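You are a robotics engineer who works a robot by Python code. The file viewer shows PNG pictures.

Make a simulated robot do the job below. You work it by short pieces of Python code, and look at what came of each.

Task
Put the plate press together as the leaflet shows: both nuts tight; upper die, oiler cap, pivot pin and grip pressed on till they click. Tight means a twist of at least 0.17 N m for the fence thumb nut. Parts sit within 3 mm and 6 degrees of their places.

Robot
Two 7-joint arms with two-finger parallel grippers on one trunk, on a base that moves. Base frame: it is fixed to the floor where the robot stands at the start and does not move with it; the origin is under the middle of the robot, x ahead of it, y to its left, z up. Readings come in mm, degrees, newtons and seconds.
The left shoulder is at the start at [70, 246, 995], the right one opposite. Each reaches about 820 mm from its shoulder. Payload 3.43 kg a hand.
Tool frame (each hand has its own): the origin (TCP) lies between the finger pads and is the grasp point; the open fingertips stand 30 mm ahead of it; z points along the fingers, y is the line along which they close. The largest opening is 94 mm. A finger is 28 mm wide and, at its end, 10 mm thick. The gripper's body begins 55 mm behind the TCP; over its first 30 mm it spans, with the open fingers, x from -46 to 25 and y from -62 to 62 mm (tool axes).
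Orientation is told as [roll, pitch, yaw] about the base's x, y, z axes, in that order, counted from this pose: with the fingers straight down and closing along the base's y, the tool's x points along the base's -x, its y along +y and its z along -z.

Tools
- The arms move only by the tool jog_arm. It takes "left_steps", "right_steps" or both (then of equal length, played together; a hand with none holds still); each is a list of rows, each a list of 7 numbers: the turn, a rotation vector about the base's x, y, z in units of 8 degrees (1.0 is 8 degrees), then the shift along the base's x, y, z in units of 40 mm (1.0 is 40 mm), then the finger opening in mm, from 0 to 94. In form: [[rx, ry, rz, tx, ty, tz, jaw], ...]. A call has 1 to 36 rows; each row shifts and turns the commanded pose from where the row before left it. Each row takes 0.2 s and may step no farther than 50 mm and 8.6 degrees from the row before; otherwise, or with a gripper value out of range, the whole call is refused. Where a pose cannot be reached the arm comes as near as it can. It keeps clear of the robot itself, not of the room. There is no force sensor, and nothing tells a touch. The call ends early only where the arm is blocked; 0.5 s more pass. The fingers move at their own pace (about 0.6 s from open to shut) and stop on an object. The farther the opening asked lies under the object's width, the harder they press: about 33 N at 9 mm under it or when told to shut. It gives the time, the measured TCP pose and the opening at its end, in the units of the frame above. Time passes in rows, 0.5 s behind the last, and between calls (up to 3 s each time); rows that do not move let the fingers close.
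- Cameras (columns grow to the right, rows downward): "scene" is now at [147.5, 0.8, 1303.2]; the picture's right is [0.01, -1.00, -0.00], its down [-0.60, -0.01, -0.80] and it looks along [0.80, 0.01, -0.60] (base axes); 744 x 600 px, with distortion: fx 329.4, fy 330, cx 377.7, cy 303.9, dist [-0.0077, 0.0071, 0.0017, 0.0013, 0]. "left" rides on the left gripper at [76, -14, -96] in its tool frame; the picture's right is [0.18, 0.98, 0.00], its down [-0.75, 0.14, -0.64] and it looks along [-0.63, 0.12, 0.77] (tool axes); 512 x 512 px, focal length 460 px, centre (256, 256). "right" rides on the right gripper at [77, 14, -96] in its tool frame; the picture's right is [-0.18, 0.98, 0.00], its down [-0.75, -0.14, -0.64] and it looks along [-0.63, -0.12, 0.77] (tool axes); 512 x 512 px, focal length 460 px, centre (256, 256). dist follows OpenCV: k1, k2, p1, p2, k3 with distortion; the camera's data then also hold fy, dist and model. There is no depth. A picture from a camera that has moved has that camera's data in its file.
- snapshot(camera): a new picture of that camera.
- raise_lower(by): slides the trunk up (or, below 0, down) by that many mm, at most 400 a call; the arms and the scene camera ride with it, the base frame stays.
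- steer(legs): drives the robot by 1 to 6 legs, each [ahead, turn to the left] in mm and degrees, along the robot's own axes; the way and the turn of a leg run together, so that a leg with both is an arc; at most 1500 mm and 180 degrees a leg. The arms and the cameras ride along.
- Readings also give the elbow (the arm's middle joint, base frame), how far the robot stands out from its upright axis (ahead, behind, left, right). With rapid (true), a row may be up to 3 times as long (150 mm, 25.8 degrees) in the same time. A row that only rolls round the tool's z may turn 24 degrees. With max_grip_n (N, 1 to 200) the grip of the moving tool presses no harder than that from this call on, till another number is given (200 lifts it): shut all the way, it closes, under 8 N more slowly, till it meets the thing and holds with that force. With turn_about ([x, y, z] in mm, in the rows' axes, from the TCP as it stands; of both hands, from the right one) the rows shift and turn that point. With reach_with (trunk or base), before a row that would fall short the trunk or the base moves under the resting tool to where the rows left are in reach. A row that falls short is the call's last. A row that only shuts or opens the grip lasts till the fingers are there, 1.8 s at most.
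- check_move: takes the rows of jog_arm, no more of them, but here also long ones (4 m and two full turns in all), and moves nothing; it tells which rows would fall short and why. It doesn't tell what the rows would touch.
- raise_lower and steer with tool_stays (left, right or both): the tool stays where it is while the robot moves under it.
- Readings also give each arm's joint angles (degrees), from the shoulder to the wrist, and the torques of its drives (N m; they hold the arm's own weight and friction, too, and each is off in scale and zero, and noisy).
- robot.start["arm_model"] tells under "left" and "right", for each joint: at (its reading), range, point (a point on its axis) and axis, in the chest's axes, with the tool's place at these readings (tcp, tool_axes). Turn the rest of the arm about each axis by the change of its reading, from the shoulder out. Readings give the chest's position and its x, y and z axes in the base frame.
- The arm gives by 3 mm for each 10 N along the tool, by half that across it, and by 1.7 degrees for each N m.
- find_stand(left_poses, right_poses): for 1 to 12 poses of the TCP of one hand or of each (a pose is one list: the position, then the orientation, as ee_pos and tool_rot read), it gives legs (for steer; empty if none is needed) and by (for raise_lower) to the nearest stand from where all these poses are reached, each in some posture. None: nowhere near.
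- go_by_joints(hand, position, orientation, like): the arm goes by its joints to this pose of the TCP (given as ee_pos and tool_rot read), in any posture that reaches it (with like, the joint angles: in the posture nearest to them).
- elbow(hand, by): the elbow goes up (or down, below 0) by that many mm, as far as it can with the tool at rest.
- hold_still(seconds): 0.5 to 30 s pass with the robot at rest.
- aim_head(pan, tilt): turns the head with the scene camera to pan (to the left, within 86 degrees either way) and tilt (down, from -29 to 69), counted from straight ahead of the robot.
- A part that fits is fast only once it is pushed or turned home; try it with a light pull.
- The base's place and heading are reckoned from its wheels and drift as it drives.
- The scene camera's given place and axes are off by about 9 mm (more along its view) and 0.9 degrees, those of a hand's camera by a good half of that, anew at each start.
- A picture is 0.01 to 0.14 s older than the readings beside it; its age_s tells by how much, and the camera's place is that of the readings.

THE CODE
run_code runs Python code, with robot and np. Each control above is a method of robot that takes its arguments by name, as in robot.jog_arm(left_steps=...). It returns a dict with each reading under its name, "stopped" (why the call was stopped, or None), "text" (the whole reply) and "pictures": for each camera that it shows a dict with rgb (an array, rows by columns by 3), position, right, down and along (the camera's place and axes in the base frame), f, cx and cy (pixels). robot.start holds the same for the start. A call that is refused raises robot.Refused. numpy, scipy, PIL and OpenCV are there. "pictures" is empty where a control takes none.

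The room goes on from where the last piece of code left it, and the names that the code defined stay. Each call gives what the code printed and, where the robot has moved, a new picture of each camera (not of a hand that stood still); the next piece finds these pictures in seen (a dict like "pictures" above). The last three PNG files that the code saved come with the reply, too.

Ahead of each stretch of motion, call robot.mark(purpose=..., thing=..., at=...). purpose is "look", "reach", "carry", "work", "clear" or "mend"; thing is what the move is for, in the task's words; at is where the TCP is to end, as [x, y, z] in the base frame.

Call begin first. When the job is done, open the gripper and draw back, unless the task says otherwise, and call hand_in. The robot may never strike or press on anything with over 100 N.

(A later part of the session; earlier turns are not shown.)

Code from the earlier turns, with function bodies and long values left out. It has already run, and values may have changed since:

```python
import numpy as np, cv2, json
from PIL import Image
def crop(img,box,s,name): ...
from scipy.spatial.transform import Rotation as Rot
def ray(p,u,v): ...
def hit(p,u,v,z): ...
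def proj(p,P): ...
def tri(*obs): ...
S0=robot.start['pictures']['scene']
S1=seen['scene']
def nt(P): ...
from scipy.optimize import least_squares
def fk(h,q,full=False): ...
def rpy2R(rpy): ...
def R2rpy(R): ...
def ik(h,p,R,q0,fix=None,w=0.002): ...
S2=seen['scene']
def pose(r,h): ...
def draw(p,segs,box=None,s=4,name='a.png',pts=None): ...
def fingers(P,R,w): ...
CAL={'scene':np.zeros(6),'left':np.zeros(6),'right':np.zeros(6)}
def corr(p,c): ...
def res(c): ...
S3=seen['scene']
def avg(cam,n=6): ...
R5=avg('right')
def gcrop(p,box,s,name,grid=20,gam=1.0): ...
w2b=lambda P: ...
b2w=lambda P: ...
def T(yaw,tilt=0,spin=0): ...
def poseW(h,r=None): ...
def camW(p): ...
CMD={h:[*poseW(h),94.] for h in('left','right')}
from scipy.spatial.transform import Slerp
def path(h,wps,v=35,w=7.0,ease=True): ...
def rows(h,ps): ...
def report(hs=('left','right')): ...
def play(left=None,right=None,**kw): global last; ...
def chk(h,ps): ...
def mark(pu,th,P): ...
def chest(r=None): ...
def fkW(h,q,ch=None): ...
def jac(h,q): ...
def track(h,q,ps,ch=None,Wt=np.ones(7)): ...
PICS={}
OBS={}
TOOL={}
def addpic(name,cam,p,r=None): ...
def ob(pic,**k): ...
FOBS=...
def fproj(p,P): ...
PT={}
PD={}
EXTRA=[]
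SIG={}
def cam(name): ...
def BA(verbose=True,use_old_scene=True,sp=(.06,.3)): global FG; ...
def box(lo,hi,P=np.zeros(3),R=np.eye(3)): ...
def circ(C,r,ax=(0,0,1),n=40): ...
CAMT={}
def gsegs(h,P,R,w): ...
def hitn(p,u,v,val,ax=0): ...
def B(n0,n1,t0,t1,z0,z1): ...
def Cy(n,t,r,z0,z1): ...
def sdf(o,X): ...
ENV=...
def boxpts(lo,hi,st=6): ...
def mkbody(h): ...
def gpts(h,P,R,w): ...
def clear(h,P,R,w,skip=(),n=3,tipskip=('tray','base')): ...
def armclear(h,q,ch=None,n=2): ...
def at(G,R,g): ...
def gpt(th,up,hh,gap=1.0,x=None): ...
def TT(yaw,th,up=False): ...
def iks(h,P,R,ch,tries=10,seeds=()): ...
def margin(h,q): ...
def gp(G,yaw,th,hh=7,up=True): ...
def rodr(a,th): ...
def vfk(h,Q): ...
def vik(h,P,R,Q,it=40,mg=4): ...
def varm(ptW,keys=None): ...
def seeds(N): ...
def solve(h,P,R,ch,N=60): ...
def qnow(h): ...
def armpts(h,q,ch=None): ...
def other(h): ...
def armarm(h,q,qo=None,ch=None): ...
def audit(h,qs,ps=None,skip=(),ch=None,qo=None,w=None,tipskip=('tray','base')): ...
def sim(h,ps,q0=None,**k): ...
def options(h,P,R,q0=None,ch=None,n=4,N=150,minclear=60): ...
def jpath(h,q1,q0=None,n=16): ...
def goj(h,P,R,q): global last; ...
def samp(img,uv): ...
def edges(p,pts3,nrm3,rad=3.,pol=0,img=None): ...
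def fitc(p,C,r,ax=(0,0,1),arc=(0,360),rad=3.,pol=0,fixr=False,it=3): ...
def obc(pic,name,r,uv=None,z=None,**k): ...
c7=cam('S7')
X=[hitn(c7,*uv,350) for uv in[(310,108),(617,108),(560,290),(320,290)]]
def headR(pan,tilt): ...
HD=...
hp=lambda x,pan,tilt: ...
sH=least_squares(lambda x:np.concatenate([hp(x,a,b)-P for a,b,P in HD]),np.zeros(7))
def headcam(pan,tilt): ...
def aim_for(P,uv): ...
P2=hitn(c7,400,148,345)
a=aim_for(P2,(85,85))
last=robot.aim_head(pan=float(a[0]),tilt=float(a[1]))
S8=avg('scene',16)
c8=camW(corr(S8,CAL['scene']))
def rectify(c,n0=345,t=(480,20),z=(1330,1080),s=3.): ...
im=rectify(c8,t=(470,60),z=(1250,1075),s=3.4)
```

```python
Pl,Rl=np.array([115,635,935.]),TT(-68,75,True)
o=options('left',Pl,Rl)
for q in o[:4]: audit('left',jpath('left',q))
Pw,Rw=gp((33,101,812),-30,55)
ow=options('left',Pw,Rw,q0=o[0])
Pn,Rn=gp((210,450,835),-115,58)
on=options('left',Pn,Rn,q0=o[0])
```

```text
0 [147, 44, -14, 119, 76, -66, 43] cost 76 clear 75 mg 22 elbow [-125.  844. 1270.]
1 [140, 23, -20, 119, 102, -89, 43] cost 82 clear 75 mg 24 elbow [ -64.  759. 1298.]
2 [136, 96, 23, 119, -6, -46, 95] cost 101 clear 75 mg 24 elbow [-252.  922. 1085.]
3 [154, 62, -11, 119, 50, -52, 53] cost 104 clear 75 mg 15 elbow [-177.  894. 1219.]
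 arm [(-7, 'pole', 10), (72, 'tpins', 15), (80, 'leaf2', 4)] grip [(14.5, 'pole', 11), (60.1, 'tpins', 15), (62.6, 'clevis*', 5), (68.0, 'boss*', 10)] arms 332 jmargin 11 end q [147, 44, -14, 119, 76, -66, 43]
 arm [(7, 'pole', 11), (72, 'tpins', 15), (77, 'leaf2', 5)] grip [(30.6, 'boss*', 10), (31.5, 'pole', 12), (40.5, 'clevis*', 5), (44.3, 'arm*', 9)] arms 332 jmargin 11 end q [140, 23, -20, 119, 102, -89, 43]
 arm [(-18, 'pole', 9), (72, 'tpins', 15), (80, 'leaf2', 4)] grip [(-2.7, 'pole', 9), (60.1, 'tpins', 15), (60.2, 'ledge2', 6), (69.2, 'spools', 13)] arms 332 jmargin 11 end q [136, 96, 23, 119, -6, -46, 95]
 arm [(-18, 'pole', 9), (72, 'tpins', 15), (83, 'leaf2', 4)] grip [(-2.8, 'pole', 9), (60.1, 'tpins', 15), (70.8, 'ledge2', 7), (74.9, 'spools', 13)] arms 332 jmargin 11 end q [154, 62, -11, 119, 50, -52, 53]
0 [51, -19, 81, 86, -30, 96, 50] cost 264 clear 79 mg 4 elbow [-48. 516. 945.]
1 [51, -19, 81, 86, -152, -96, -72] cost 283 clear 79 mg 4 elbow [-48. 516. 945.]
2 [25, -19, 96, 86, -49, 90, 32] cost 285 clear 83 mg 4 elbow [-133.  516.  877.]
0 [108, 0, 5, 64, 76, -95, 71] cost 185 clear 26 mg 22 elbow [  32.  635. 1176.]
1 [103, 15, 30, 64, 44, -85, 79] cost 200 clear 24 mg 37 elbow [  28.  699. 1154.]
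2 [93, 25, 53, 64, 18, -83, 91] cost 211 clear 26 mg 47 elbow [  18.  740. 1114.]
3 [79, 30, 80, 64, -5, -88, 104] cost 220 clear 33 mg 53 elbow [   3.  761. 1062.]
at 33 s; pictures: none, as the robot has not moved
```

```python
Pl,Rl=np.array([95,645,950.]),TT(-48,72,True)
o=options('left',Pl,Rl)
for q in o[:4]: audit('left',jpath('left',q))
def virt(h,P,R):
    cp,cR=CAMT[h];M=R@cR;return dict(position=P+R@cp,right=M[:,0],down=M[:,1],along=M[:,2],f=460.3,cx=256,cy=256)
print(fproj(virt('left',Pl,Rl),np.array([[119,450,830],[211,450,830],[165,497,828],[165,497,962],[199,577,822],[119,530,828],[119,581,828],[164,380,972.]])))
```

```text
0 [156, 31, -26, 136, 108, -68, 27] cost 154 clear 149 mg 7 elbow [-134.  795. 1326.]
1 [142, 5, -29, 136, 134, -100, 42] cost 163 clear 149 mg 7 elbow [ -58.  678. 1327.]
2 [117, 113, 45, 136, -47, -27, 125] cost 194 clear 149 mg 7 elbow [-334.  905. 1054.]
3 [90, 107, 68, 136, -23, -20, 102] cost 203 clear 149 mg 7 elbow [-317.  916. 1105.]
 arm [(30, 'pole', 8), (95, 'leaf2', 4), (103, 'leaf', 0)] grip [(44.0, 'clevis*', 5), (53.0, 'pole', 9), (64.8, 'boss*', 10), (75.8, 'arm*', 9)] arms 332 jmargin 8 end q [156, 31, -26, 136, 108, -68, 27]
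 arm [(51, 'pole', 9), (95, 'ledge2', 6), (98, 'leaf2', 4)] grip [(22.3, 'boss*', 11), (27.4, 'arm*', 10), (28.9, 'clevis*', 4), (76.8, 'tpins', 15)] arms 324 jmargin 8 end q [142, 5, -29, 136, 134, -100, 42]
 arm [(24, 'pole', 8), (87, 'leaf2', 4), (103, 'leaf', 0)] grip [(41.8, 'pole', 8), (50.0, 'boss*', 8), (62.1, 'arm*', 7), (68.0, 'ledge2', 6)] arms 332 jmargin 8 end q [117, 113, 45, 136, -47, -27, 125]
 arm [(51, 'pole', 8), (86, 'ledge2', 6), (91, 'leaf2', 4)] grip [(5.5, 'boss*', 9), (10.9, 'arm*', 8), (12.8, 'clevis*', 5), (68.1, 'ledge', 4)] arms 321 jmargin 8 end q [90, 107, 68, 136, -23, -20, 102]
[[ 393.9  169.5]
 [ 300.9   94.5]
 [ 303.2  160. ]
 [ 382.2  -47.8]
 [ 180.7  187.6]
 [ 321.4  227.6]
 [ 265.3  271.8]
 [ 512.8 -112.1]]
at 33 s; pictures: none, as the robot has not moved
```

```python
def curve(h,pts,R1,j1=None,v=35,w=7.2,rs=(0,1),js=(0,1),Rmid=None):
    "smooth spline through pts; the turn runs over fraction rs of the way, the jaw over js"
    from scipy.interpolate import PchipInterpolator
    P0,R0,j0=CMD[h];X=np.vstack([P0]+[np.array(p,float) for p in pts]);d=np.r_[0,np.cumsum(np.linalg.norm(np.diff(X,axis=0),axis=1)+1e-3)];f=PchipInterpolator(d/d[-1],X)
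    R1=R0 if R1 is None else R1;j1=j0 if j1 is None else j1
    Rs=[R0]+(list(Rmid) if Rmid else [])+[R1];ang=np.r_[0,np.cumsum([Rot.from_matrix(b@a.T).magnitude()+1e-6 for a,b in zip(Rs,Rs[1:])])]
    sl=Slerp(ang/ang[-1],Rot.from_matrix(np.array(Rs)))
    u=np.linspace(0,1,600);a=np.clip((u-rs[0])/(rs[1]-rs[0]),0,1);Pu=f(u)
    cost=np.maximum(np.linalg.norm(np.diff(Pu,axis=0),axis=1)/v,np.diff(a)*np.degrees(ang[-1])/w);cs=np.r_[0,np.cumsum(cost)]
    n=max(1,int(np.ceil(cs[-1])));s=np.arange(1,n+1)/n
    if n>=3: s=np.r_[s[:-1],1-.35/n,1]
    uu=np.interp(s*cs[-1],cs,u)
    return [(f(x),sl(np.clip((x-rs[0])/(rs[1]-rs[0]),0,1)).as_matrix(),j0+(j1-j0)*np.clip((x-js[0])/(js[1]-js[0]),0,1)) for x in uu]
Pl=np.array([105,650,945.])
ps=curve('left',[(125,590,1085),Pl],Rl)
print(len(ps));sim('left',ps);chk('left',ps)
```

```text
21
 arm [(55, 'pole', 11), (98, 'tpins', 20), (116, 'leaf', 0)] grip [(65.6, 'pole', 11), (70.3, 'tpins', 20), (76.3, 'clevis*', 4), (82.0, 'pole*', 17)] arms 335 jmargin 1 end q [144, 129, 27, 134, -64, -47, 144]
every row is in reach
at 33 s; pictures: scene
```

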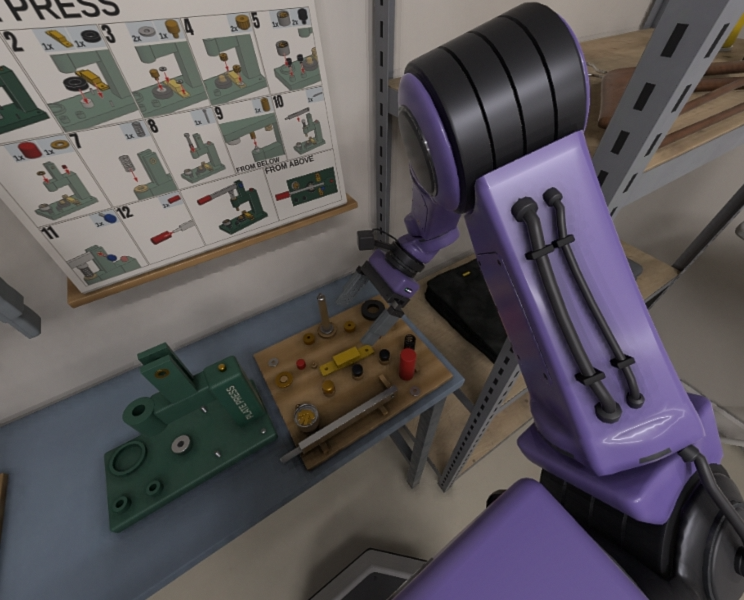

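```python
for Pl,Rl in((np.array([120,635,925.]),TT(-60,70,True)),(np.array([135,630,920.]),TT(-65,65,True))):
  for via,rs in(((170,610,1020),(0,1)),((165,620,1000),(.2,1)),((150,620,1000),(0,1))):
    for Rm in(None,[T(90,0)]):
        ps=curve('left',[via,Pl],Rl,rs=rs,Rmid=Rm);print(Pl,via,rs,Rm is None,len(ps));q=sim('left',ps);print('     elbow',fkW('left',q)[2][3])
```

```text
[120. 635. 925.] (170, 610, 1020) (0, 1) True 20
 arm [(-7, 'pole', 11), (75, 'leaf2', 5), (78, 'tpins', 19)] grip [(10.5, 'pole', 12), (57.3, 'ledge2', 8), (59.4, 'tpins', 19), (64.9, 'ledge2*', 10)] arms 341 jmargin 7 end q [163, 69, -15, 124, 40, -35, 54]
     elbow [-202.8  906.4 1201.1]
[120. 635. 925.] (170, 610, 1020) (0, 1) False 24
 arm [(43, 'pole', 17), (78, 'tpins', 23), (105, 'leaf', 0)] grip [(54.8, 'pole', 17), (59.4, 'tpins', 23), (69.5, 'sock2*', 23), (71.1, 'ledge2*', 12)] arms 330 jmargin 4 end q [166, 73, -17, 124, 31, -33, 60]
     elbow [-214.1  912.9 1183.9]
[120. 635. 925.] (165, 620, 1000) (0.2, 1) True 21
 arm [(-11, 'pole', 12), (78, 'leaf2', 6), (78, 'tpins', 20)] grip [(7.2, 'pole', 13), (57.5, 'ledge2', 8), (59.4, 'tpins', 20), (68.7, 'ledge2*', 11)] arms 352 jmargin 7 end q [163, 70, -16, 124, 38, -34, 55]
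     elbow [-205.4  908.  1197.2]
[120. 635. 925.] (165, 620, 1000) (0.2, 1) False 26
 arm [(42, 'pole', 19), (78, 'tpins', 25), (111, 'leaf', 0)] grip [(53.9, 'pole', 19), (59.4, 'tpins', 25), (69.2, 'ledge2', 10), (69.5, 'sock2*', 25)] arms 343 jmargin 3 end q [167, 74, -18, 124, 29, -32, 62]
     elbow [-216.2  914.1 1180.4]
[120. 635. 925.] (150, 620, 1000) (0, 1) True 20
 arm [(-1, 'pole', 11), (78, 'tpins', 19), (82, 'leaf2', 4)] grip [(16.0, 'pole', 11), (59.4, 'tpins', 19), (67.8, 'ledge2', 8), (69.5, 'sock2*', 19)] arms 341 jmargin 7 end q [163, 69, -15, 124, 40, -35, 54]
     elbow [-203.5  906.8 1200. ]
[120. 635. 925.] (150, 620, 1000) (0, 1) False 24
 arm [(49, 'pole', 17), (78, 'tpins', 23), (107, 'leaf', 0)] grip [(59.4, 'tpins', 23), (60.3, 'pole', 17), (69.5, 'sock2*', 23), (71.6, 'pole*', 21)] arms 329 jmargin 4 end q [166, 73, -17, 124, 30, -33, 60]
     elbow [-214.5  913.2 1183.2]
[135. 630. 920.] (170, 610, 1020) (0, 1) True 19
 arm [(-6, 'pole', 11), (74, 'leaf2', 5), (88, 'tpins', 18)] grip [(10.7, 'pole', 12), (56.1, 'ledge2', 8), (61.0, 'sock2*', 18), (64.4, 'ledge2*', 10)] arms 341 jmargin 12 end q [151, 61, -4, 119, 39, -38, 59]
     elbow [-166.9  889.2 1223. ]
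[135. 630. 920.] (170, 610, 1020) (0, 1) False 23
 arm [(35, 'pole', 18), (88, 'tpins', 22), (106, 'leaf', 0)] grip [(46.1, 'pole', 18), (61.0, 'sock2*', 22), (64.9, 'tpins', 22), (68.6, 'spools*', 22)] arms 331 jmargin 9 end q [152, 65, -3, 119, 31, -36, 65]
     elbow [-176.8  898.1 1207.7]
[135. 630. 920.] (165, 620, 1000) (0.2, 1) True 20
 arm [(-10, 'pole', 12), (77, 'leaf2', 6), (88, 'tpins', 19)] grip [(7.8, 'pole', 13), (56.3, 'ledge2', 8), (61.0, 'sock2*', 19), (64.9, 'tpins', 19)] arms 353 jmargin 11 end q [152, 62, -4, 119, 37, -38, 61]
     elbow [-169.4  891.5 1219.3]
[135. 630. 920.] (165, 620, 1000) (0.2, 1) False 25
 arm [(35, 'pole', 19), (88, 'tpins', 24), (112, 'leaf', 0)] grip [(46.4, 'pole', 20), (61.0, 'sock2*', 24), (64.9, 'tpins', 24), (68.6, 'spools*', 24)] arms 343 jmargin 10 end q [152, 66, -3, 119, 29, -36, 66]
     elbow [-179.   900.  1204.1]
[135. 630. 920.] (150, 620, 1000) (0, 1) True 19
 arm [(-1, 'pole', 11), (85, 'leaf2', 4), (88, 'tpins', 18)] grip [(15.8, 'pole', 12), (61.0, 'sock2*', 18), (64.9, 'tpins', 18), (68.6, 'spools*', 17)] arms 341 jmargin 11 end q [151, 61, -4, 119, 39, -38, 60]
     elbow [-167.6  889.9 1221.9]
[135. 630. 920.] (150, 620, 1000) (0, 1) False 23
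 arm [(41, 'pole', 17), (88, 'tpins', 22), (108, 'leaf', 0)] grip [(51.5, 'pole', 18), (61.0, 'sock2*', 22), (64.9, 'tpins', 22), (68.6, 'spools*', 22)] arms 330 jmargin 6 end q [152, 65, -3, 119, 30, -36, 65]
     elbow [-177.3  898.5 1206.9]
at 33 s; pictures: none, as the robot has not moved
```

```python
Pl,Rl=np.array([120,635,925.]),TT(-60,70,True)
ps=curve('left',[(148,615,1000),Pl],Rl,Rmid=[T(90,0)]);sim('left',ps)
mark('reach','rear stud of the press',Pl)
play(left=ps)
L9=avg('left');addpic('L9','left',L9)
gcrop(L9,(100,0,480,330),3.4,'a.png',gam=.8)
```

```text
arm [(52, 'pole', 17), (78, 'tpins', 23), (107, 'leaf', 0)] grip [(59.4, 'tpins', 23), (64.0, 'pole', 18), (69.5, 'sock2*', 23), (72.4, 'clevis*', 2)] arms 327 jmargin 4 end q [166, 73, -17, 124, 30, -33, 60]
["left joints allow a turn about the tool's z of: [230.0, -130.0]"]
left P [121.6 635.3 924.4] err [ 1.6  0.3 -0.6] rot err [-0.1 -0.1 -0.1] jaw 93.8 elbow [-209.4  905.7 1191.8] q [164.9, 71.1, -16.5, 124.2, 34.5, -33.3, 57.4]
at 38 s; pictures: scene, left, a.png
```

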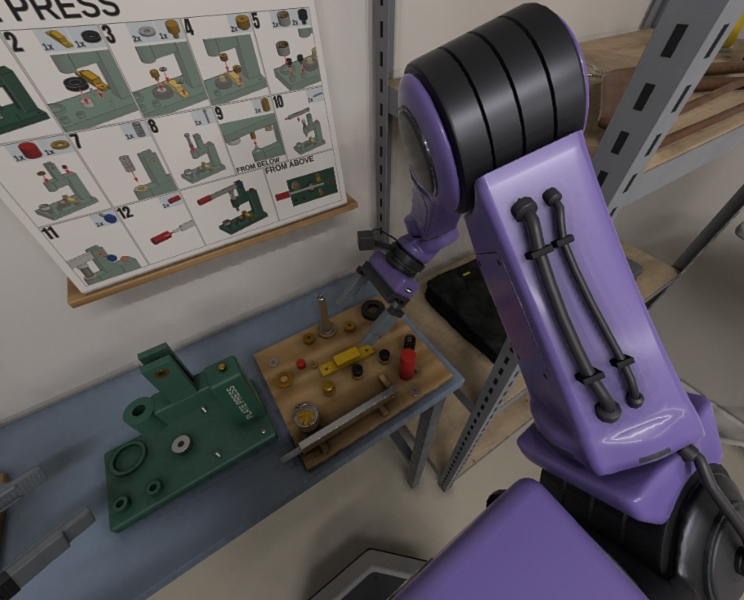

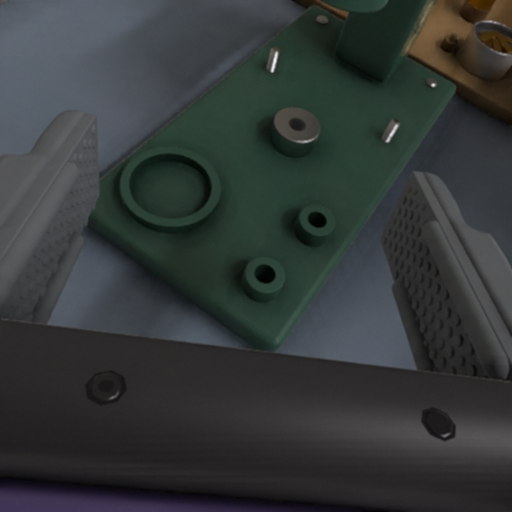

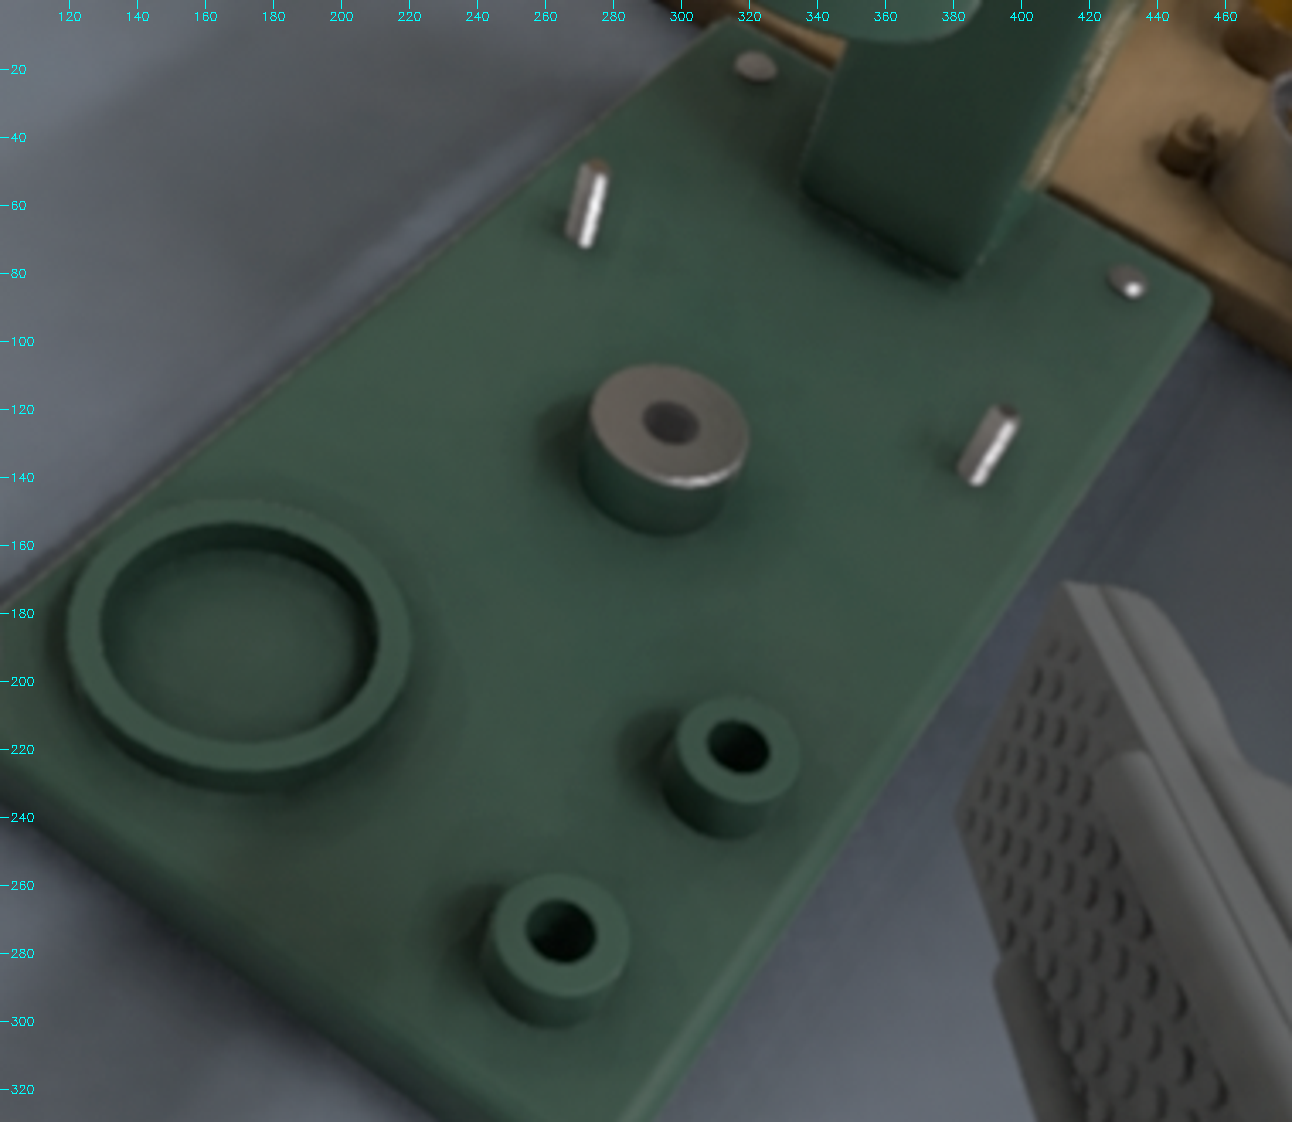

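```python
PT['anvil']=np.array([166.,497,828])
obc('L9','anvil',14,(296.7,124.5));obc('S8','anvil',14,(180.5,443.5))
for n,(a,b,c_) in dict(sock1=((317,219.3),(152.3,487.2),(291.2,461.8)),sock2=((264.7,273.6),(119.2,503.4),(266.4,459))).items():
    PT[n]=np.array([0,0,828.]);obc('L9',n,4.7,a);obc('S8',n,4.7,b);obc('S6',n,4.7,c_)
PT['cupring']=np.array([0,0,824.]);obc('L9','cupring',21,(170,184.5),arc=(-130,50));obc('S8','cupring',21,(128,457),arc=(-70,70));obc('L5','cupring',21,(271,6),arc=(-70,70))
for n,uv in dict(fh1=(325.8,368.4),fh2=(366.2,349.7),nutA=(308.2,337.2),nutB=(349,324.7),cap=(300.2,362.4),seat=(283.3,378.6),washerA=(273,361.8),peg1=(357,368),peg2=(384.3,353),ldie=(327.8,384),ring=(372.8,308.5),ramtip=(319.8,294.6),grip=(408,354.2),spring=(409.5,338.5),oiler=(221.3,365.7),bolt=(263,430.5),cl1=(168,354),cl2=(165,342)).items(): ob('S8',**{n:uv})
ob('L9',bolt=(431,82),studF=(395.8,120.8),studR=(274.8,48.7),studFb=(386,139),studRb=(270.2,69.2))
ob('S8',studF=(216,452.3),studR=(202.3,407.5),studFb=(218.5,455.3),studRb=(204.8,410.8))
SIG.update(studF=2,studR=2,studFb=2,studRb=2,cupring=2)
del OBS['studF']['S6']
ims=[gcrop(R5,(345,5,385,45),14,None,10,.7),gcrop(L9,(372,110,412,150),14,None,10,.7),gcrop(L9,(252,40,292,80),14,None,10,.7),gcrop(S8,(196,434,236,474),14,None,10,.7)]
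Image.fromarray(np.vstack([np.hstack(ims[:2]),np.hstack(ims[2:])])).save('a.png')
```

```text
L9 anvil [297.2 124.3] [163.8 487.2 828. ] r 14.97 res 0.09
S8 anvil [180.3 443.5] [166.7 498.6 828. ] r 14.4 res 0.15
L9 sock1 [316.8 219.2] [118.2 541.3 828. ] r 5.21 res 0.04
S8 sock1 [152.4 487. ] [121.3 548.7 828. ] r 5.06 res 0.01
S6 sock1 [291.3 461.8] [121.3 547.3 828. ] r 4.98 res 0.01
L9 sock2 [264.6 273.4] [122.6 587.8 828. ] r 5.28 res 0.02
S8 sock2 [119.3 503.2] [125.2 594.  828. ] r 5.13 res 0.01
S6 sock2 [266.6 459. ] [125.3 592.8 828. ] r 4.98 res 0.0
L9 cupring [170.5 184.2] [194.3 572.6 824. ] r 22.09 res 0.01
S8 cupring [127.2 456.8] [195.4 578.1 824. ] r 21.65 res 0.02
L5 cupring [271.6   4. ] [193.3 576.2 824. ] r 21.73 res 0.02
at 38 s; pictures: a.png
```

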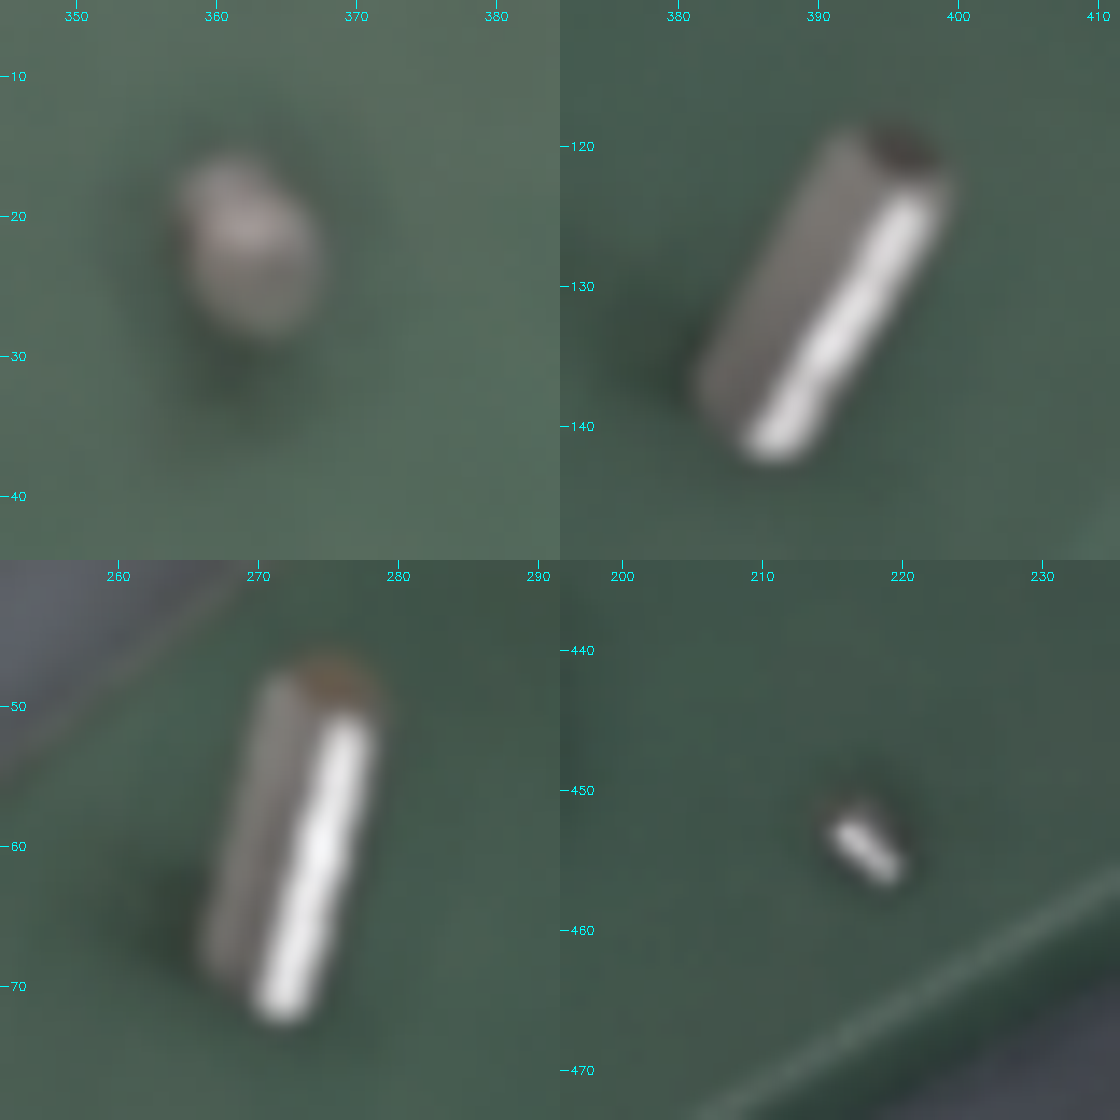

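```python
ob('L9',studF=(395.6,120.6),studR=(275,48.7),studFb=(385.4,138.7),studRb=(270.2,69.2))
ob('R5',studF=(363.2,24),studFb=(361.3,20));ob('S8',studF=(215.3,451.3),studR=(201.7,406.7),studFb=(218.8,455.3),studRb=(205,410.8))
EXTRA[:]=[lambda D:(D['studF']-D['studFb'])[:2]/.1,lambda D:(D['studR']-D['studRb'])[:2]/.1,lambda D:(D['studF']-D['studR'])[2]/.1,lambda D:(D['studFb']-D['studRb'])[2]/.1,
 lambda D:(np.linalg.norm(D['studF']-D['studR'])-np.linalg.norm(D['fh1']-D['fh2']))/.1,lambda D:(D['fh1']-D['fh2'])[2]/.1,lambda D:(D['sock1']-D['sock2'])[2]/.1,lambda D:(D['nutA']-D['nutB'])[2]/.1,lambda D:(D['peg1']-D['peg2'])[2]/.1]
BA()
```

```text
scene [1.11, -0.01, 0.13, 4.43, -6.98, 14.17] [0.15, 0.17, 0.12, 1.79, 1.42, 1.14]
left [0.0, 0.06, -0.68, 1.49, 1.77, 0.53] [0.34, 0.34, 0.21, 0.98, 1.11, 1.3]
right [0.11, -0.55, -0.21, 6.04, 4.14, 10.42] [0.16, 0.13, 0.12, 0.4, 0.69, 1.11]
finger [-0.1  1.   0.3] cost 2692.3
outliers [('S5', 'spring', array([ 1.2, -0.4])), ('R5', 'studF', array([3.6, 0.3])), ('R5', 'studFb', array([ 0.7, -2.5])), ('L5', 'cupring', array([-193.5,  -68. ])), ('S6', 'sock1', array([25.6, 35.1])), ('S6', 'sock2', array([10.5, 16.9])), ('S8', 'peg1', array([-0.2,  1.2])), ('S8', 'studF', array([-1.9, -0.8])), ('S8', 'sock1', array([46.5, 11.8])), ('S8', 'sock2', array([23.2,  6.7])), ('S8', 'cupring', array([157.9, -30.4])), ('L9', 'bolt', array([-2.2,  0. ])), ('L9', 'anvil', array([-7.1,  2.1])), ('L9', 'studF', array([ 2.3, -4.5])), ('L9', 'sock1', array([117.1,  -2.5])), ('L9', 'sock2', array([64.4, -0.6])), ('L9', 'cupring', array([99.3,  1.3])), ('L9', 'studR', array([-0.1,  1.4])), ('L9', 'studFb', array([-1.6,  1. ])), ('R6', 'finger', array([-0. ,  1.4])), ('R6', 'finger', array([ 0.8, -1.6])), ('L5', 'finger', array([-0. ,  1.7])), ('L5',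 'finger', array([-1.4,  1.5]))]
fh2 [162.4 130.2 815. ] +- [0.5 0.6 1.2] 5
fh1 [168.9 221.6 814.9] +- [0.5 0.5 1.2] 5
washerA [245.  306.1 811.2] +- [1.  0.7 1.9] 4
seat [189.7 303.6 823. ] +- [0.8 0.6 1.6] 4
cap [205.3 261.  823.1] +- [0.6 0.6 1.2] 5
nutA [252.4 220.1 825.4] +- [0.7 0.6 1.3] 5
wpeg [190.1 239.2 819.6] +- [0.5 0.6 1.2] 3
ldie [123.6 240.1 833.4] +- [0.6 0.7 1.5] 5
peg1 [123.  175.5 832.5] +- [0.6 0.7 1.4] 5
peg2 [123.1 110.8 832.5] +- [0.7 0.7 1.4] 4
bolt [114.9 372.9 823.7] +- [0.8 0.8 1.8] 5
fc1 [157.9 235.  814. ] +- [0.5 0.5 1.2] 3
fc2 [181.9 232.9 814.2] +- [0.5 0.6 1.3] 3
fb1 [155.9 203.2 826.1] +- [0.5 0.5 1.2] 4
fb2 [179.4 200.9 827. ] +- [0.5 0.5 1.2] 4
fb3 [152.  151.1 826.9] +- [0.5 0.5 1.3] 4
fb4 [175.5 148.9 828.1] +- [0.5 0.5 1.3] 4
nutB [232.8 130.3 825.4] +- [0.8 0.7 1.3] 3
udie [183.9  85.8 822.3] +- [ 4.6  5.1 12. ] 2
ring [251.4  55.5 815.6] +- [3.5 3.  6. ] 3
ramtip [258.  174.8 927.1] +- [3.9 1.3 5. ] 3
grip [ 71.9  92.6 879.4] +- [0.9 2.  4.1] 3
spring [117.   50.2 844.9] +- [1.6 3.2 5.8] 3
anvil [164.7 495.8 832.4] +- [1.2 0.7 2. ] 6
studF [115.5 450.2 843.3] +- [0.8 0.8 2.2] 3
oiler [163.9 379.8 971.8] +- [2.5 0.4 3.8] 4
cl1 [ 153.4  421.1 1051.6] +- [4.8 1.2 5.7] 3
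cl2 [ 177.5  421.4 1049.6] +- [6.4 1.4 6.6] 3
sock1 [ 64.1 490.9 827.9] +- [58.8 57.3 25.2] 3
sock2 [ 95.7 564.9 827.9] +- [22.5 22.7 25.2] 3
cupring [217.8 342.2 580.7] +- [181.5 491.9 555.7] 3
studR [207.2 450.  837.8] +- [0.9 1.  1.7] 2
studFb [115.5 450.2 822.4] +- [0.8 0.8 1.6] 3
studRb [207.2 450.  822.4] +- [0.9 1.  1.6] 2
at 38 s; pictures: none, as the robot has not moved
```

```python
PT.clear();BA(False);BA()
```

```text
scene [1.16, 0.06, 0.22, 3.44, -6.11, 14.74] [0.13, 0.14, 0.11, 1.55, 1.34, 1.07]
left [-0.04, -0.29, -0.25, 2.21, 1.43, 1.59] [0.21, 0.23, 0.15, 0.68, 0.8, 1.11]
right [0.16, -0.44, -0.28, 5.75, 4.01, 10.88] [0.15, 0.12, 0.11, 0.37, 0.69, 0.96]
finger [-0.2  0.8  0.6] cost 35.3
outliers [('S5', 'spring', array([ 1.3, -0.9])), ('R6', 'finger', array([ 0.5, -1.3]))]
scene [1.16, 0.06, 0.22, 3.44, -6.11, 14.74] [0.13, 0.14, 0.11, 1.55, 1.34, 1.07]
left [-0.04, -0.29, -0.25, 2.21, 1.43, 1.59] [0.21, 0.23, 0.15, 0.68, 0.8, 1.11]
right [0.16, -0.44, -0.28, 5.75, 4.01, 10.88] [0.15, 0.12, 0.11, 0.37, 0.69, 0.96]
finger [-0.2  0.8  0.6] cost 35.3
outliers [('S5', 'spring', array([ 1.3, -0.9])), ('R6', 'finger', array([ 0.5, -1.3]))]
fh2 [162.4 130.1 814.3] +- [0.5 0.5 1. ] 5
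fh1 [168.9 222.4 814.3] +- [0.5 0.5 1. ] 5
washerA [244.6 306.6 811.1] +- [1.  0.6 1.8] 4
seat [189.4 304.  822.7] +- [0.7 0.5 1.5] 4
cap [205.2 261.4 822.7] +- [0.5 0.5 1. ] 5
nutA [252.5 220.7 824.4] +- [0.6 0.5 1.1] 5
wpeg [190.  239.7 819.1] +- [0.5 0.5 1.1] 3
ldie [123.5 240.3 833.1] +- [0.6 0.6 1.4] 5
peg1 [123.  175.8 832.1] +- [0.6 0.6 1.3] 5
peg2 [123.1 111.1 832.1] +- [0.7 0.7 1.3] 4
bolt [114.9 373.4 822.4] +- [0.7 0.7 1.3] 5
fc1 [157.9 235.3 813.5] +- [0.5 0.5 1.1] 3
fc2 [181.8 233.3 813.7] +- [0.5 0.5 1.2] 3
fb1 [155.9 203.5 825.6] +- [0.5 0.5 1.1] 4
fb2 [179.4 201.3 826.5] +- [0.5 0.5 1.1] 4
fb3 [152.  151.4 826.4] +- [0.5 0.5 1.1] 4
fb4 [175.5 149.3 827.5] +- [0.5 0.5 1.2] 4
nutB [233.2 130.5 824.4] +- [0.8 0.7 1.1] 3
udie [184.4  85.8 820.7] +- [ 4.6  5.1 11.9] 2
ring [251.4  56.  815.1] +- [3.4 2.9 5.9] 3
ramtip [259.3 174.8 924.9] +- [3.9 1.3 4.9] 3
grip [ 72.1  92.8 878.6] +- [0.9 2.  4. ] 3
spring [116.9  51.2 845.5] +- [1.6 3.2 5.8] 3
anvil [162.5 495.3 835.3] +- [0.6 0.5 0.9] 6
studF [116.4 449.5 837. ] +- [0.6 0.6 1.1] 3
oiler [164.  380.1 971.1] +- [2.4 0.4 3.6] 4
cl1 [ 155.5  421.8 1048.5] +- [4.2 1.1 4.9] 3
cl2 [ 180.3  422.2 1046.1] +- [5.8 1.3 5.9] 3
sock1 [118.5 545.7 833.4] +- [0.5 0.6 1. ] 3
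sock2 [122.7 590.6 833.4] +- [0.5 0.5 1. ] 3
cupring [193.3 574.9 827.7] +- [1.  0.8 1.7] 3
studR [208.8 449.1 837. ] +- [0.7 0.8 1.1] 2
studFb [116.4 449.5 821.1] +- [0.6 0.6 1.1] 3
studRb [208.8 449.1 821.1] +- [0.7 0.8 1.1] 2
at 38 s; pictures: none, as the robot has not moved
```

```python
ZT=809.7;ZB=821.1
def cy(n,r,z0=None,dz=0): p=PT[n];return Cy(p[0],p[1],r,ZT if z0 is None else z0,p[2]+dz)
ENV.update(bench=B(0,402,0,1560,770,798),tray=B(20,288,15,346,798,ZT),base=B(98,227,357,612,798,ZB),col=B(142,184,360,405,ZB,963),arm=B(147,179,404,495,922,963),boss=Cy(162.5,495.3,18,916,963),clevis=B(144,181,421,455,963,1052),
anvil=cy('anvil',14.5,ZB),studF=cy('studF',3,ZB),studR=cy('studR',3,ZB),cupring=cy('cupring',27,ZB),sock1=cy('sock1',10.5,ZB),sock2=cy('sock2',10.5,ZB),oiler=Cy(162.6,380.2,5,963,974),
fence=B(150,182,117,235,ZT,827),ring=cy('ring',26,dz=3),ldie=cy('ldie',12),peg1=cy('peg1',12),peg2=cy('peg2',12),nutA=cy('nutA',13),nutB=cy('nutB',13),cup=Cy(91.5,300,22,ZT,838),cap=cy('cap',9),seat=cy('seat',17),
spring=cy('spring',12,dz=3),ram=cy('ramtip',7),ramfoot=Cy(259.3,174.8,20,ZT,821),udie=cy('udie',7.5,dz=8),pin=Cy(192.5,43,12.5,ZT,854),grip=cy('grip',16,dz=2),lever=B(39,55,133,366,ZT,841),lsup1=B(24,92,148,163,ZT,823),lsup2=B(24,72,288,304,ZT,823),
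wpeg=cy('wpeg',6),wpeg2=Cy(119,302,6,ZT,820),wpeg3=Cy(80,72,6,ZT,820))
for h,k in(('right','R7'),('left','L9')):
    P,R,w=TOOL[k][h];c=corr(PICS[k][1],CAL[h]);CAMT[h]=(R.T@(c['position']-P),R.T@np.array([c['right'],c['down'],c['along']]).T)
fc=(PT['fh1']+PT['fh2'])/2;fd=PT['fh1']-PT['fh2'];fd[2]=0;fd/=np.linalg.norm(fd);fyaw=np.degrees(np.arctan2(fd[1],fd[0]))
G=fc-16*fd;G[2]=ZT+8;Rf=TT(fyaw,45,True);gf=gpt(45,True,8,2.);Pf=at(G,Rf,gf);print(fyaw,gf,Pf)
ps=curve('right',[Pf+[0,-5,60],Pf+[0,0,24]],Rf,31)
sim('right',ps,skip=('fence',));print(clear('right',Pf,Rf,31,('fence',)))
mark('reach','fence',Pf)
play(right=ps)
R10=avg('right');addpic('R10','right',R10)
gcrop(R10,(100,0,440,370),3.2,'a.png',gam=.8)
```

```text
86.00900003777663 [-9.8  0.  25.8] [163.7 149.  842.8]
 arm [(62, 'topshelf', 0), (94, 'ledge', 1), (99, 'pin', 3)] grip [(8.4, 'peg1*', 3), (21.5, 'grip', 3), (27.6, 'pin', 3), (30.2, 'spring', 3)] arms 368 jmargin 20 end q [128, -2, -23, 105, 97, -83, 48]
[(3.0, 'peg1*'), (10.7, 'pin'), (12.8, 'spring')]
["right joints allow a turn about the tool's z of: [120.0, -220.0]"]
right P [164.2 149.4 866.1] err [ 0.5  0.4 -0.7] rot err [0.1 0.2 0.2] jaw 31.0 elbow [   4.8  143.2 1270.9] q [127.9, -1.7, -23.4, 104.6, 96.2, -82.6, 48.5]
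at 40 s; pictures: scene, right, a.png
```

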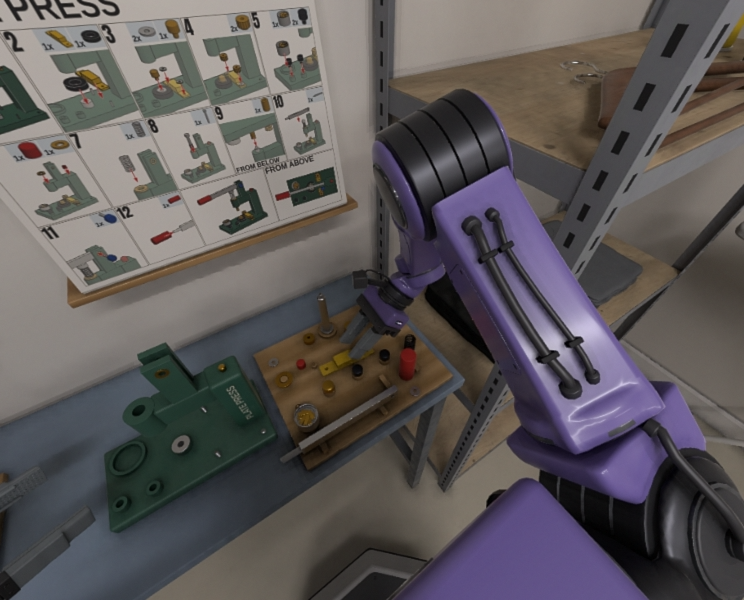

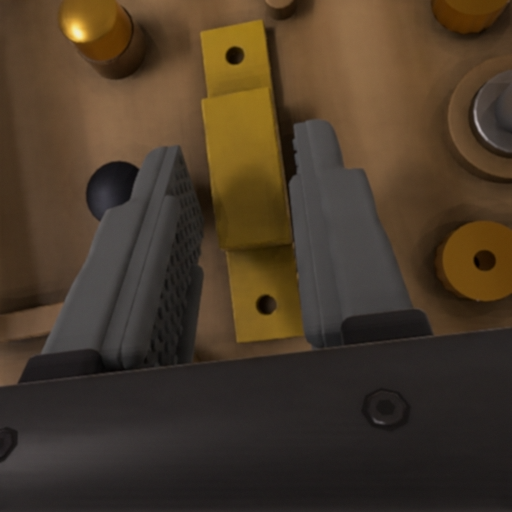

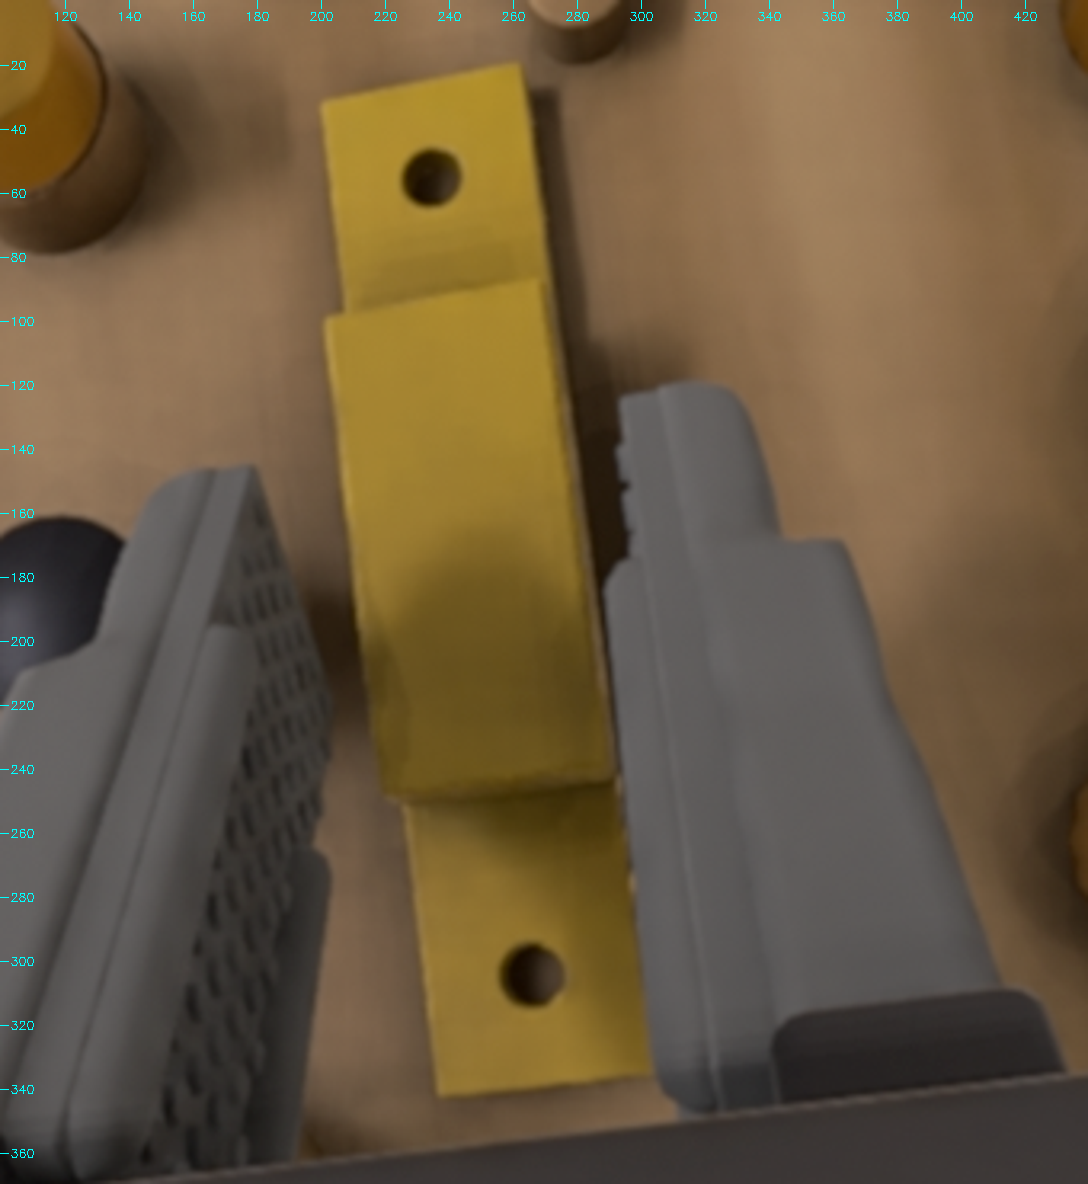

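```python
obc('R10','fh1',3.3,rad=5);obc('R10','fh2',3.3,rad=5);obc('R10','nutB',3.1,(485,260))
ob('R10',fc1=(199.7,31.5),fc2=(262,19),fb1=(201,98.5),fb2=(269.3,86.5))
FOBS+=[('R10','right',1,-1,(179.2,144.7)),('R10','right',1,1,(292.8,123.3))]
BA(False)
def upd():
    for h,k in(('right','R7'),('left','L9')):
        P,R,w=TOOL[k][h];c=corr(PICS[k][1],CAL[h]);CAMT[h]=(R.T@(c['position']-P),R.T@np.array([c['right'],c['down'],c['along']]).T)
upd()
for n in('fh1','fh2','studF','studR','studFb','anvil','washerA','nutA','fb1'):print(n,np.round(PT[n],2).tolist())
print({k:np.round(v,2).tolist() for k,v in PD.items()})
```

```text
R10 fh1 [234.4  55.2] [169.  221.2 814.3] r 3.48 res 0.02
R10 fh2 [265.6 304.4] [162.3 128.8 814.3] r 3.5 res 0.09
R10 nutB [484.2 260. ] [233.3 129.1 824.4] r 3.24 res 0.01
scene [1.28, 0.05, 0.21, 3.96, -5.28, 13.92] [0.13, 0.13, 0.11, 1.52, 1.35, 1.06]
left [-0.05, -0.22, -0.26, 2.01, 1.2, 1.29] [0.21, 0.23, 0.15, 0.69, 0.83, 1.12]
right [-0.1, -0.38, -0.29, 5.07, 2.77, 9.34] [0.15, 0.11, 0.12, 0.42, 0.71, 0.99]
finger [-0.4  1.1  1.2] cost 113.0
outliers [('S5', 'spring', array([ 1.3, -0.9])), ('R6', 'finger', array([4.2, 2.9])), ('R6', 'finger', array([2.4, 1.5])), ('R6', 'finger', array([0.8, 4.4])), ('R6', 'finger', array([ 1.4, -0.4])), ('R10', 'finger', array([ -8.2, -11.4])), ('R10', 'finger', array([ -6.1, -10.9]))]
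fh1 [168.68, 222.04, 815.61]
fh2 [162.16, 129.76, 815.62]
studF [116.25, 449.15, 837.34]
studR [208.76, 448.84, 837.34]
studFb [116.26, 449.16, 821.43]
anvil [162.45, 495.04, 835.56]
washerA [244.28, 306.28, 812.81]
nutA [252.23, 220.39, 825.92]
fb1 [155.48, 203.26, 827.24]
{'S5': [-0.0, -0.03, -0.01, -0.02, 0.02, 0.05], 'R5': [0.13, 0.03, 0.03, 0.04, -0.24, -0.14], 'L5': [-0.02, 0.01, 0.0, 0.02, 0.05, 0.03], 'S6': [-0.03, 0.0, -0.01, -0.01, 0.09, -0.01], 'R6': [-0.12, -0.06, 0.0, -0.18, 0.34, 0.06], 'R7': [-0.02, -0.03, -0.01, -0.14, 0.15, -0.04], 'S7': [-0.01, 0.01, -0.0, 0.02, 0.02, -0.0], 'S8': [0.03, 0.03, 0.01, 0.04, -0.08, -0.03], 'L9': [0.02, -0.02, -0.01, -0.08, -0.1, 0.01], 'R10': [0.03, -0.0, -0.01, -0.02, -0.32, 0.13]}
at 40 s; pictures: none, as the robot has not moved
```

```python
r=robot.snapshot(camera='right');print(r.keys());print(r['text'])
print(last['time'],last['right_ee_pos'],last['right_tool_rot'],last['pictures'].keys())
for k in('R5','R6','R7','R10'):
    P,R,w=TOOL[k]['right'];c=PICS[k][1];print(k,np.round(R.T@(c['position']-P),2).tolist(),np.round(R.T@c['along'],4).tolist())
for k in('L5','L9'):
    P,R,w=TOOL[k]['left'];c=PICS[k][1];print(k,np.round(R.T@(c['position']-P),2).tolist(),np.round(R.T@c['along'],4).tolist())
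print(seen['right']['position'],R10['position'],r['pictures']['right']['position'])
```

```text
dict_keys(['stopped', 'text', 'taken', 'pictures'])
taken
39.7 [961.2, 114.8, 866.1] [-0.3, 45.1, -125.7] dict_keys([])
R5 [75.86, 13.99, -95.18] [-0.6314, -0.1208, 0.766]
R6 [78.2, 13.38, -94.99] [-0.6297, -0.1203, 0.7675]
R7 [76.06, 15.34, -97.06] [-0.632, -0.1168, 0.7661]
R10 [74.58, 15.15, -96.94] [-0.6318, -0.1179, 0.7662]
L5 [76.62, -14.28, -96.0] [-0.6301, 0.1175, 0.7675]
L9 [76.69, -11.13, -98.36] [-0.6323, 0.1164, 0.766]
[964.6  92.7 987.3] [964.6  92.7 987.3] [964.6  92.7 987.3]
at 40 s; pictures: none, as the robot has not moved
```

```python
RAW=dict(PICS)
NOM={}
for h,ks,p0 in(('right',('R5','R6','R7','R10'),(77,14,-96)),('left',('L5','L9'),(76,-14,-96))):
    Ms=[TOOL[k][h][1].T@np.array([RAW[k][1][a] for a in('right','down','along')]).T for k in ks];m=Rot.from_matrix(np.array(Ms)).mean()
    NOM[h]=(np.array(p0,float),m.as_matrix());print(h,[np.round(np.degrees((Rot.from_matrix(M)*m.inv()).as_rotvec()),2).tolist() for M in Ms])
def blend(k,a,b=None):
    c,p=RAW[k]
    if c=='scene': return (c,p)
    b=a if b is None else b
    P,R,w=TOOL[k][c];p=dict(p);Mr=np.array([p['right'],p['down'],p['along']]).T;Mt=R@NOM[c][1]
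    p['position']=(1-a)*p['position']+a*(P+R@NOM[c][0]);M=Rot.from_rotvec(b*Rot.from_matrix(Mt@Mr.T).as_rotvec()).as_matrix()@Rot.from_matrix(Mr).as_matrix()
    p['right'],p['down'],p['along']=M.T;return (c,p)
import inspect
# finger constraints use the nominal mount only
def fixtool():
    global FOBS
    for k in('R6','R10','L5'):
        c=RAW[k][0];PICS['f'+k]=blend(k,1);TOOL['f'+k]=TOOL[k]
    FOBS=[(k if k[0]=='f' else 'f'+k,*r) for k,*r in FOBS]
fixtool()
for a,b in((0,0),(.5,.5),(1,1),(1,0),(.75,.5)):
    for k in RAW:PICS[k]=blend(k,a,b)
    print('== weight of tool reading',a,b);BA(False);print(np.round(PT['fh1'],1),np.round(PT['studF'],1))
```

```text
right [[0.16, -0.01, -0.02], [0.07, 0.11, 0.04], [-0.13, -0.05, -0.04], [-0.1, -0.04, 0.03]]
left [[-0.01, 0.07, -0.05], [0.01, -0.07, 0.05]]
== weight of tool reading 0 0
scene [1.25, -0.03, 0.28, 4.96, -4.99, 14.64] [0.13, 0.13, 0.11, 1.5, 1.3, 0.99]
left [-0.15, -0.21, -0.29, 1.95, 1.0, 0.71] [0.19, 0.23, 0.15, 0.67, 0.72, 0.82]
right [-0.09, -0.35, -0.19, 4.48, 2.37, 10.2] [0.13, 0.1, 0.1, 0.3, 0.58, 0.74]
finger [-0.2  0.7 -0.3] cost 36.4
outliers [('S5', 'spring', array([ 1.3, -0.8])), ('R5', 'peg1', array([-0.4,  1.2])), ('fR6', 'finger', array([-0.1, -1.8]))]
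[168.4 222.3 815.3] [116.3 449.1 837.2]
== weight of tool reading 0.5 0.5
scene [1.25, -0.05, 0.32, 4.9, -5.3, 14.69] [0.13, 0.13, 0.11, 1.5, 1.3, 0.99]
left [-0.23, 0.04, -0.23, 1.25, 1.04, 0.11] [0.19, 0.23, 0.15, 0.66, 0.73, 0.82]
right [0.02, -0.35, -0.18, 4.48, 2.8, 9.84] [0.12, 0.1, 0.1, 0.3, 0.58, 0.74]
finger [-0.1  0.8 -0.6] cost 29.9
outliers [('S5', 'spring', array([ 1.3, -0.9])), ('R5', 'peg1', array([-0.3,  1.3])), ('fR6', 'finger', array([-0.1, -1.7]))]
[167.9 223.  816.7] [116.5 449.6 837.4]
== weight of tool reading 1 1
scene [1.24, -0.07, 0.36, 4.87, -5.63, 14.72] [0.13, 0.13, 0.11, 1.5, 1.31, 0.99]
left [-0.32, 0.31, -0.18, 0.52, 1.08, -0.51] [0.19, 0.23, 0.15, 0.68, 0.75, 0.83]
right [0.11, -0.34, -0.18, 4.48, 3.2, 9.46] [0.12, 0.1, 0.1, 0.3, 0.6, 0.74]
finger [-0.1  0.9 -0.9] cost 35.1
outliers [('S5', 'spring', array([ 1.3, -0.9])), ('R5', 'peg1', array([-0.3,  1.4])), ('fR6', 'finger', array([-0.1,  1.4])), ('fR6', 'finger', array([-0.1, -1.5]))]
[167.4 223.8 818.1] [116.7 450.2 837.6]
== weight of tool reading 1 0
scene [1.26, -0.07, 0.34, 5.01, -5.51, 14.65] [0.13, 0.13, 0.11, 1.51, 1.31, 0.99]
left [-0.35, 0.26, -0.22, 0.66, 1.04, -0.26] [0.19, 0.23, 0.15, 0.68, 0.75, 0.82]
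right [0.05, -0.26, -0.11, 4.26, 3.14, 9.64] [0.12, 0.1, 0.1, 0.3, 0.6, 0.74]
finger [-0.1  0.8 -1. ] cost 34.1
outliers [('S5', 'spring', array([ 1.3, -0.8])), ('R5', 'peg1', array([-0.3,  1.4])), ('fR6', 'finger', array([-0.1,  1.4])), ('fR6', 'finger', array([-0.1, -1.8]))]
[167.7 223.4 817.8] [117.1 450.1 836.8]
== weight of tool reading 0.75 0.5
scene [1.25, -0.06, 0.34, 4.92, -5.43, 14.69] [0.13, 0.13, 0.11, 1.5, 1.3, 0.99]
left [-0.28, 0.16, -0.21, 0.92, 1.05, -0.14] [0.19, 0.23, 0.15, 0.67, 0.73, 0.82]
right [0.05, -0.32, -0.17, 4.43, 2.98, 9.69] [0.12, 0.1, 0.1, 0.3, 0.59, 0.74]
finger [-0.1  0.8 -0.8] cost 30.9
outliers [('S5', 'spring', array([ 1.3, -0.9])), ('R5', 'peg1', array([-0.3,  1.4])), ('fR6', 'finger', array([-0.1,  1.3])), ('fR6', 'finger', array([-0.1, -1.7]))]
[167.7 223.3 817.3] [116.7 449.9 837.3]
at 40 s; pictures: none, as the robot has not moved
```

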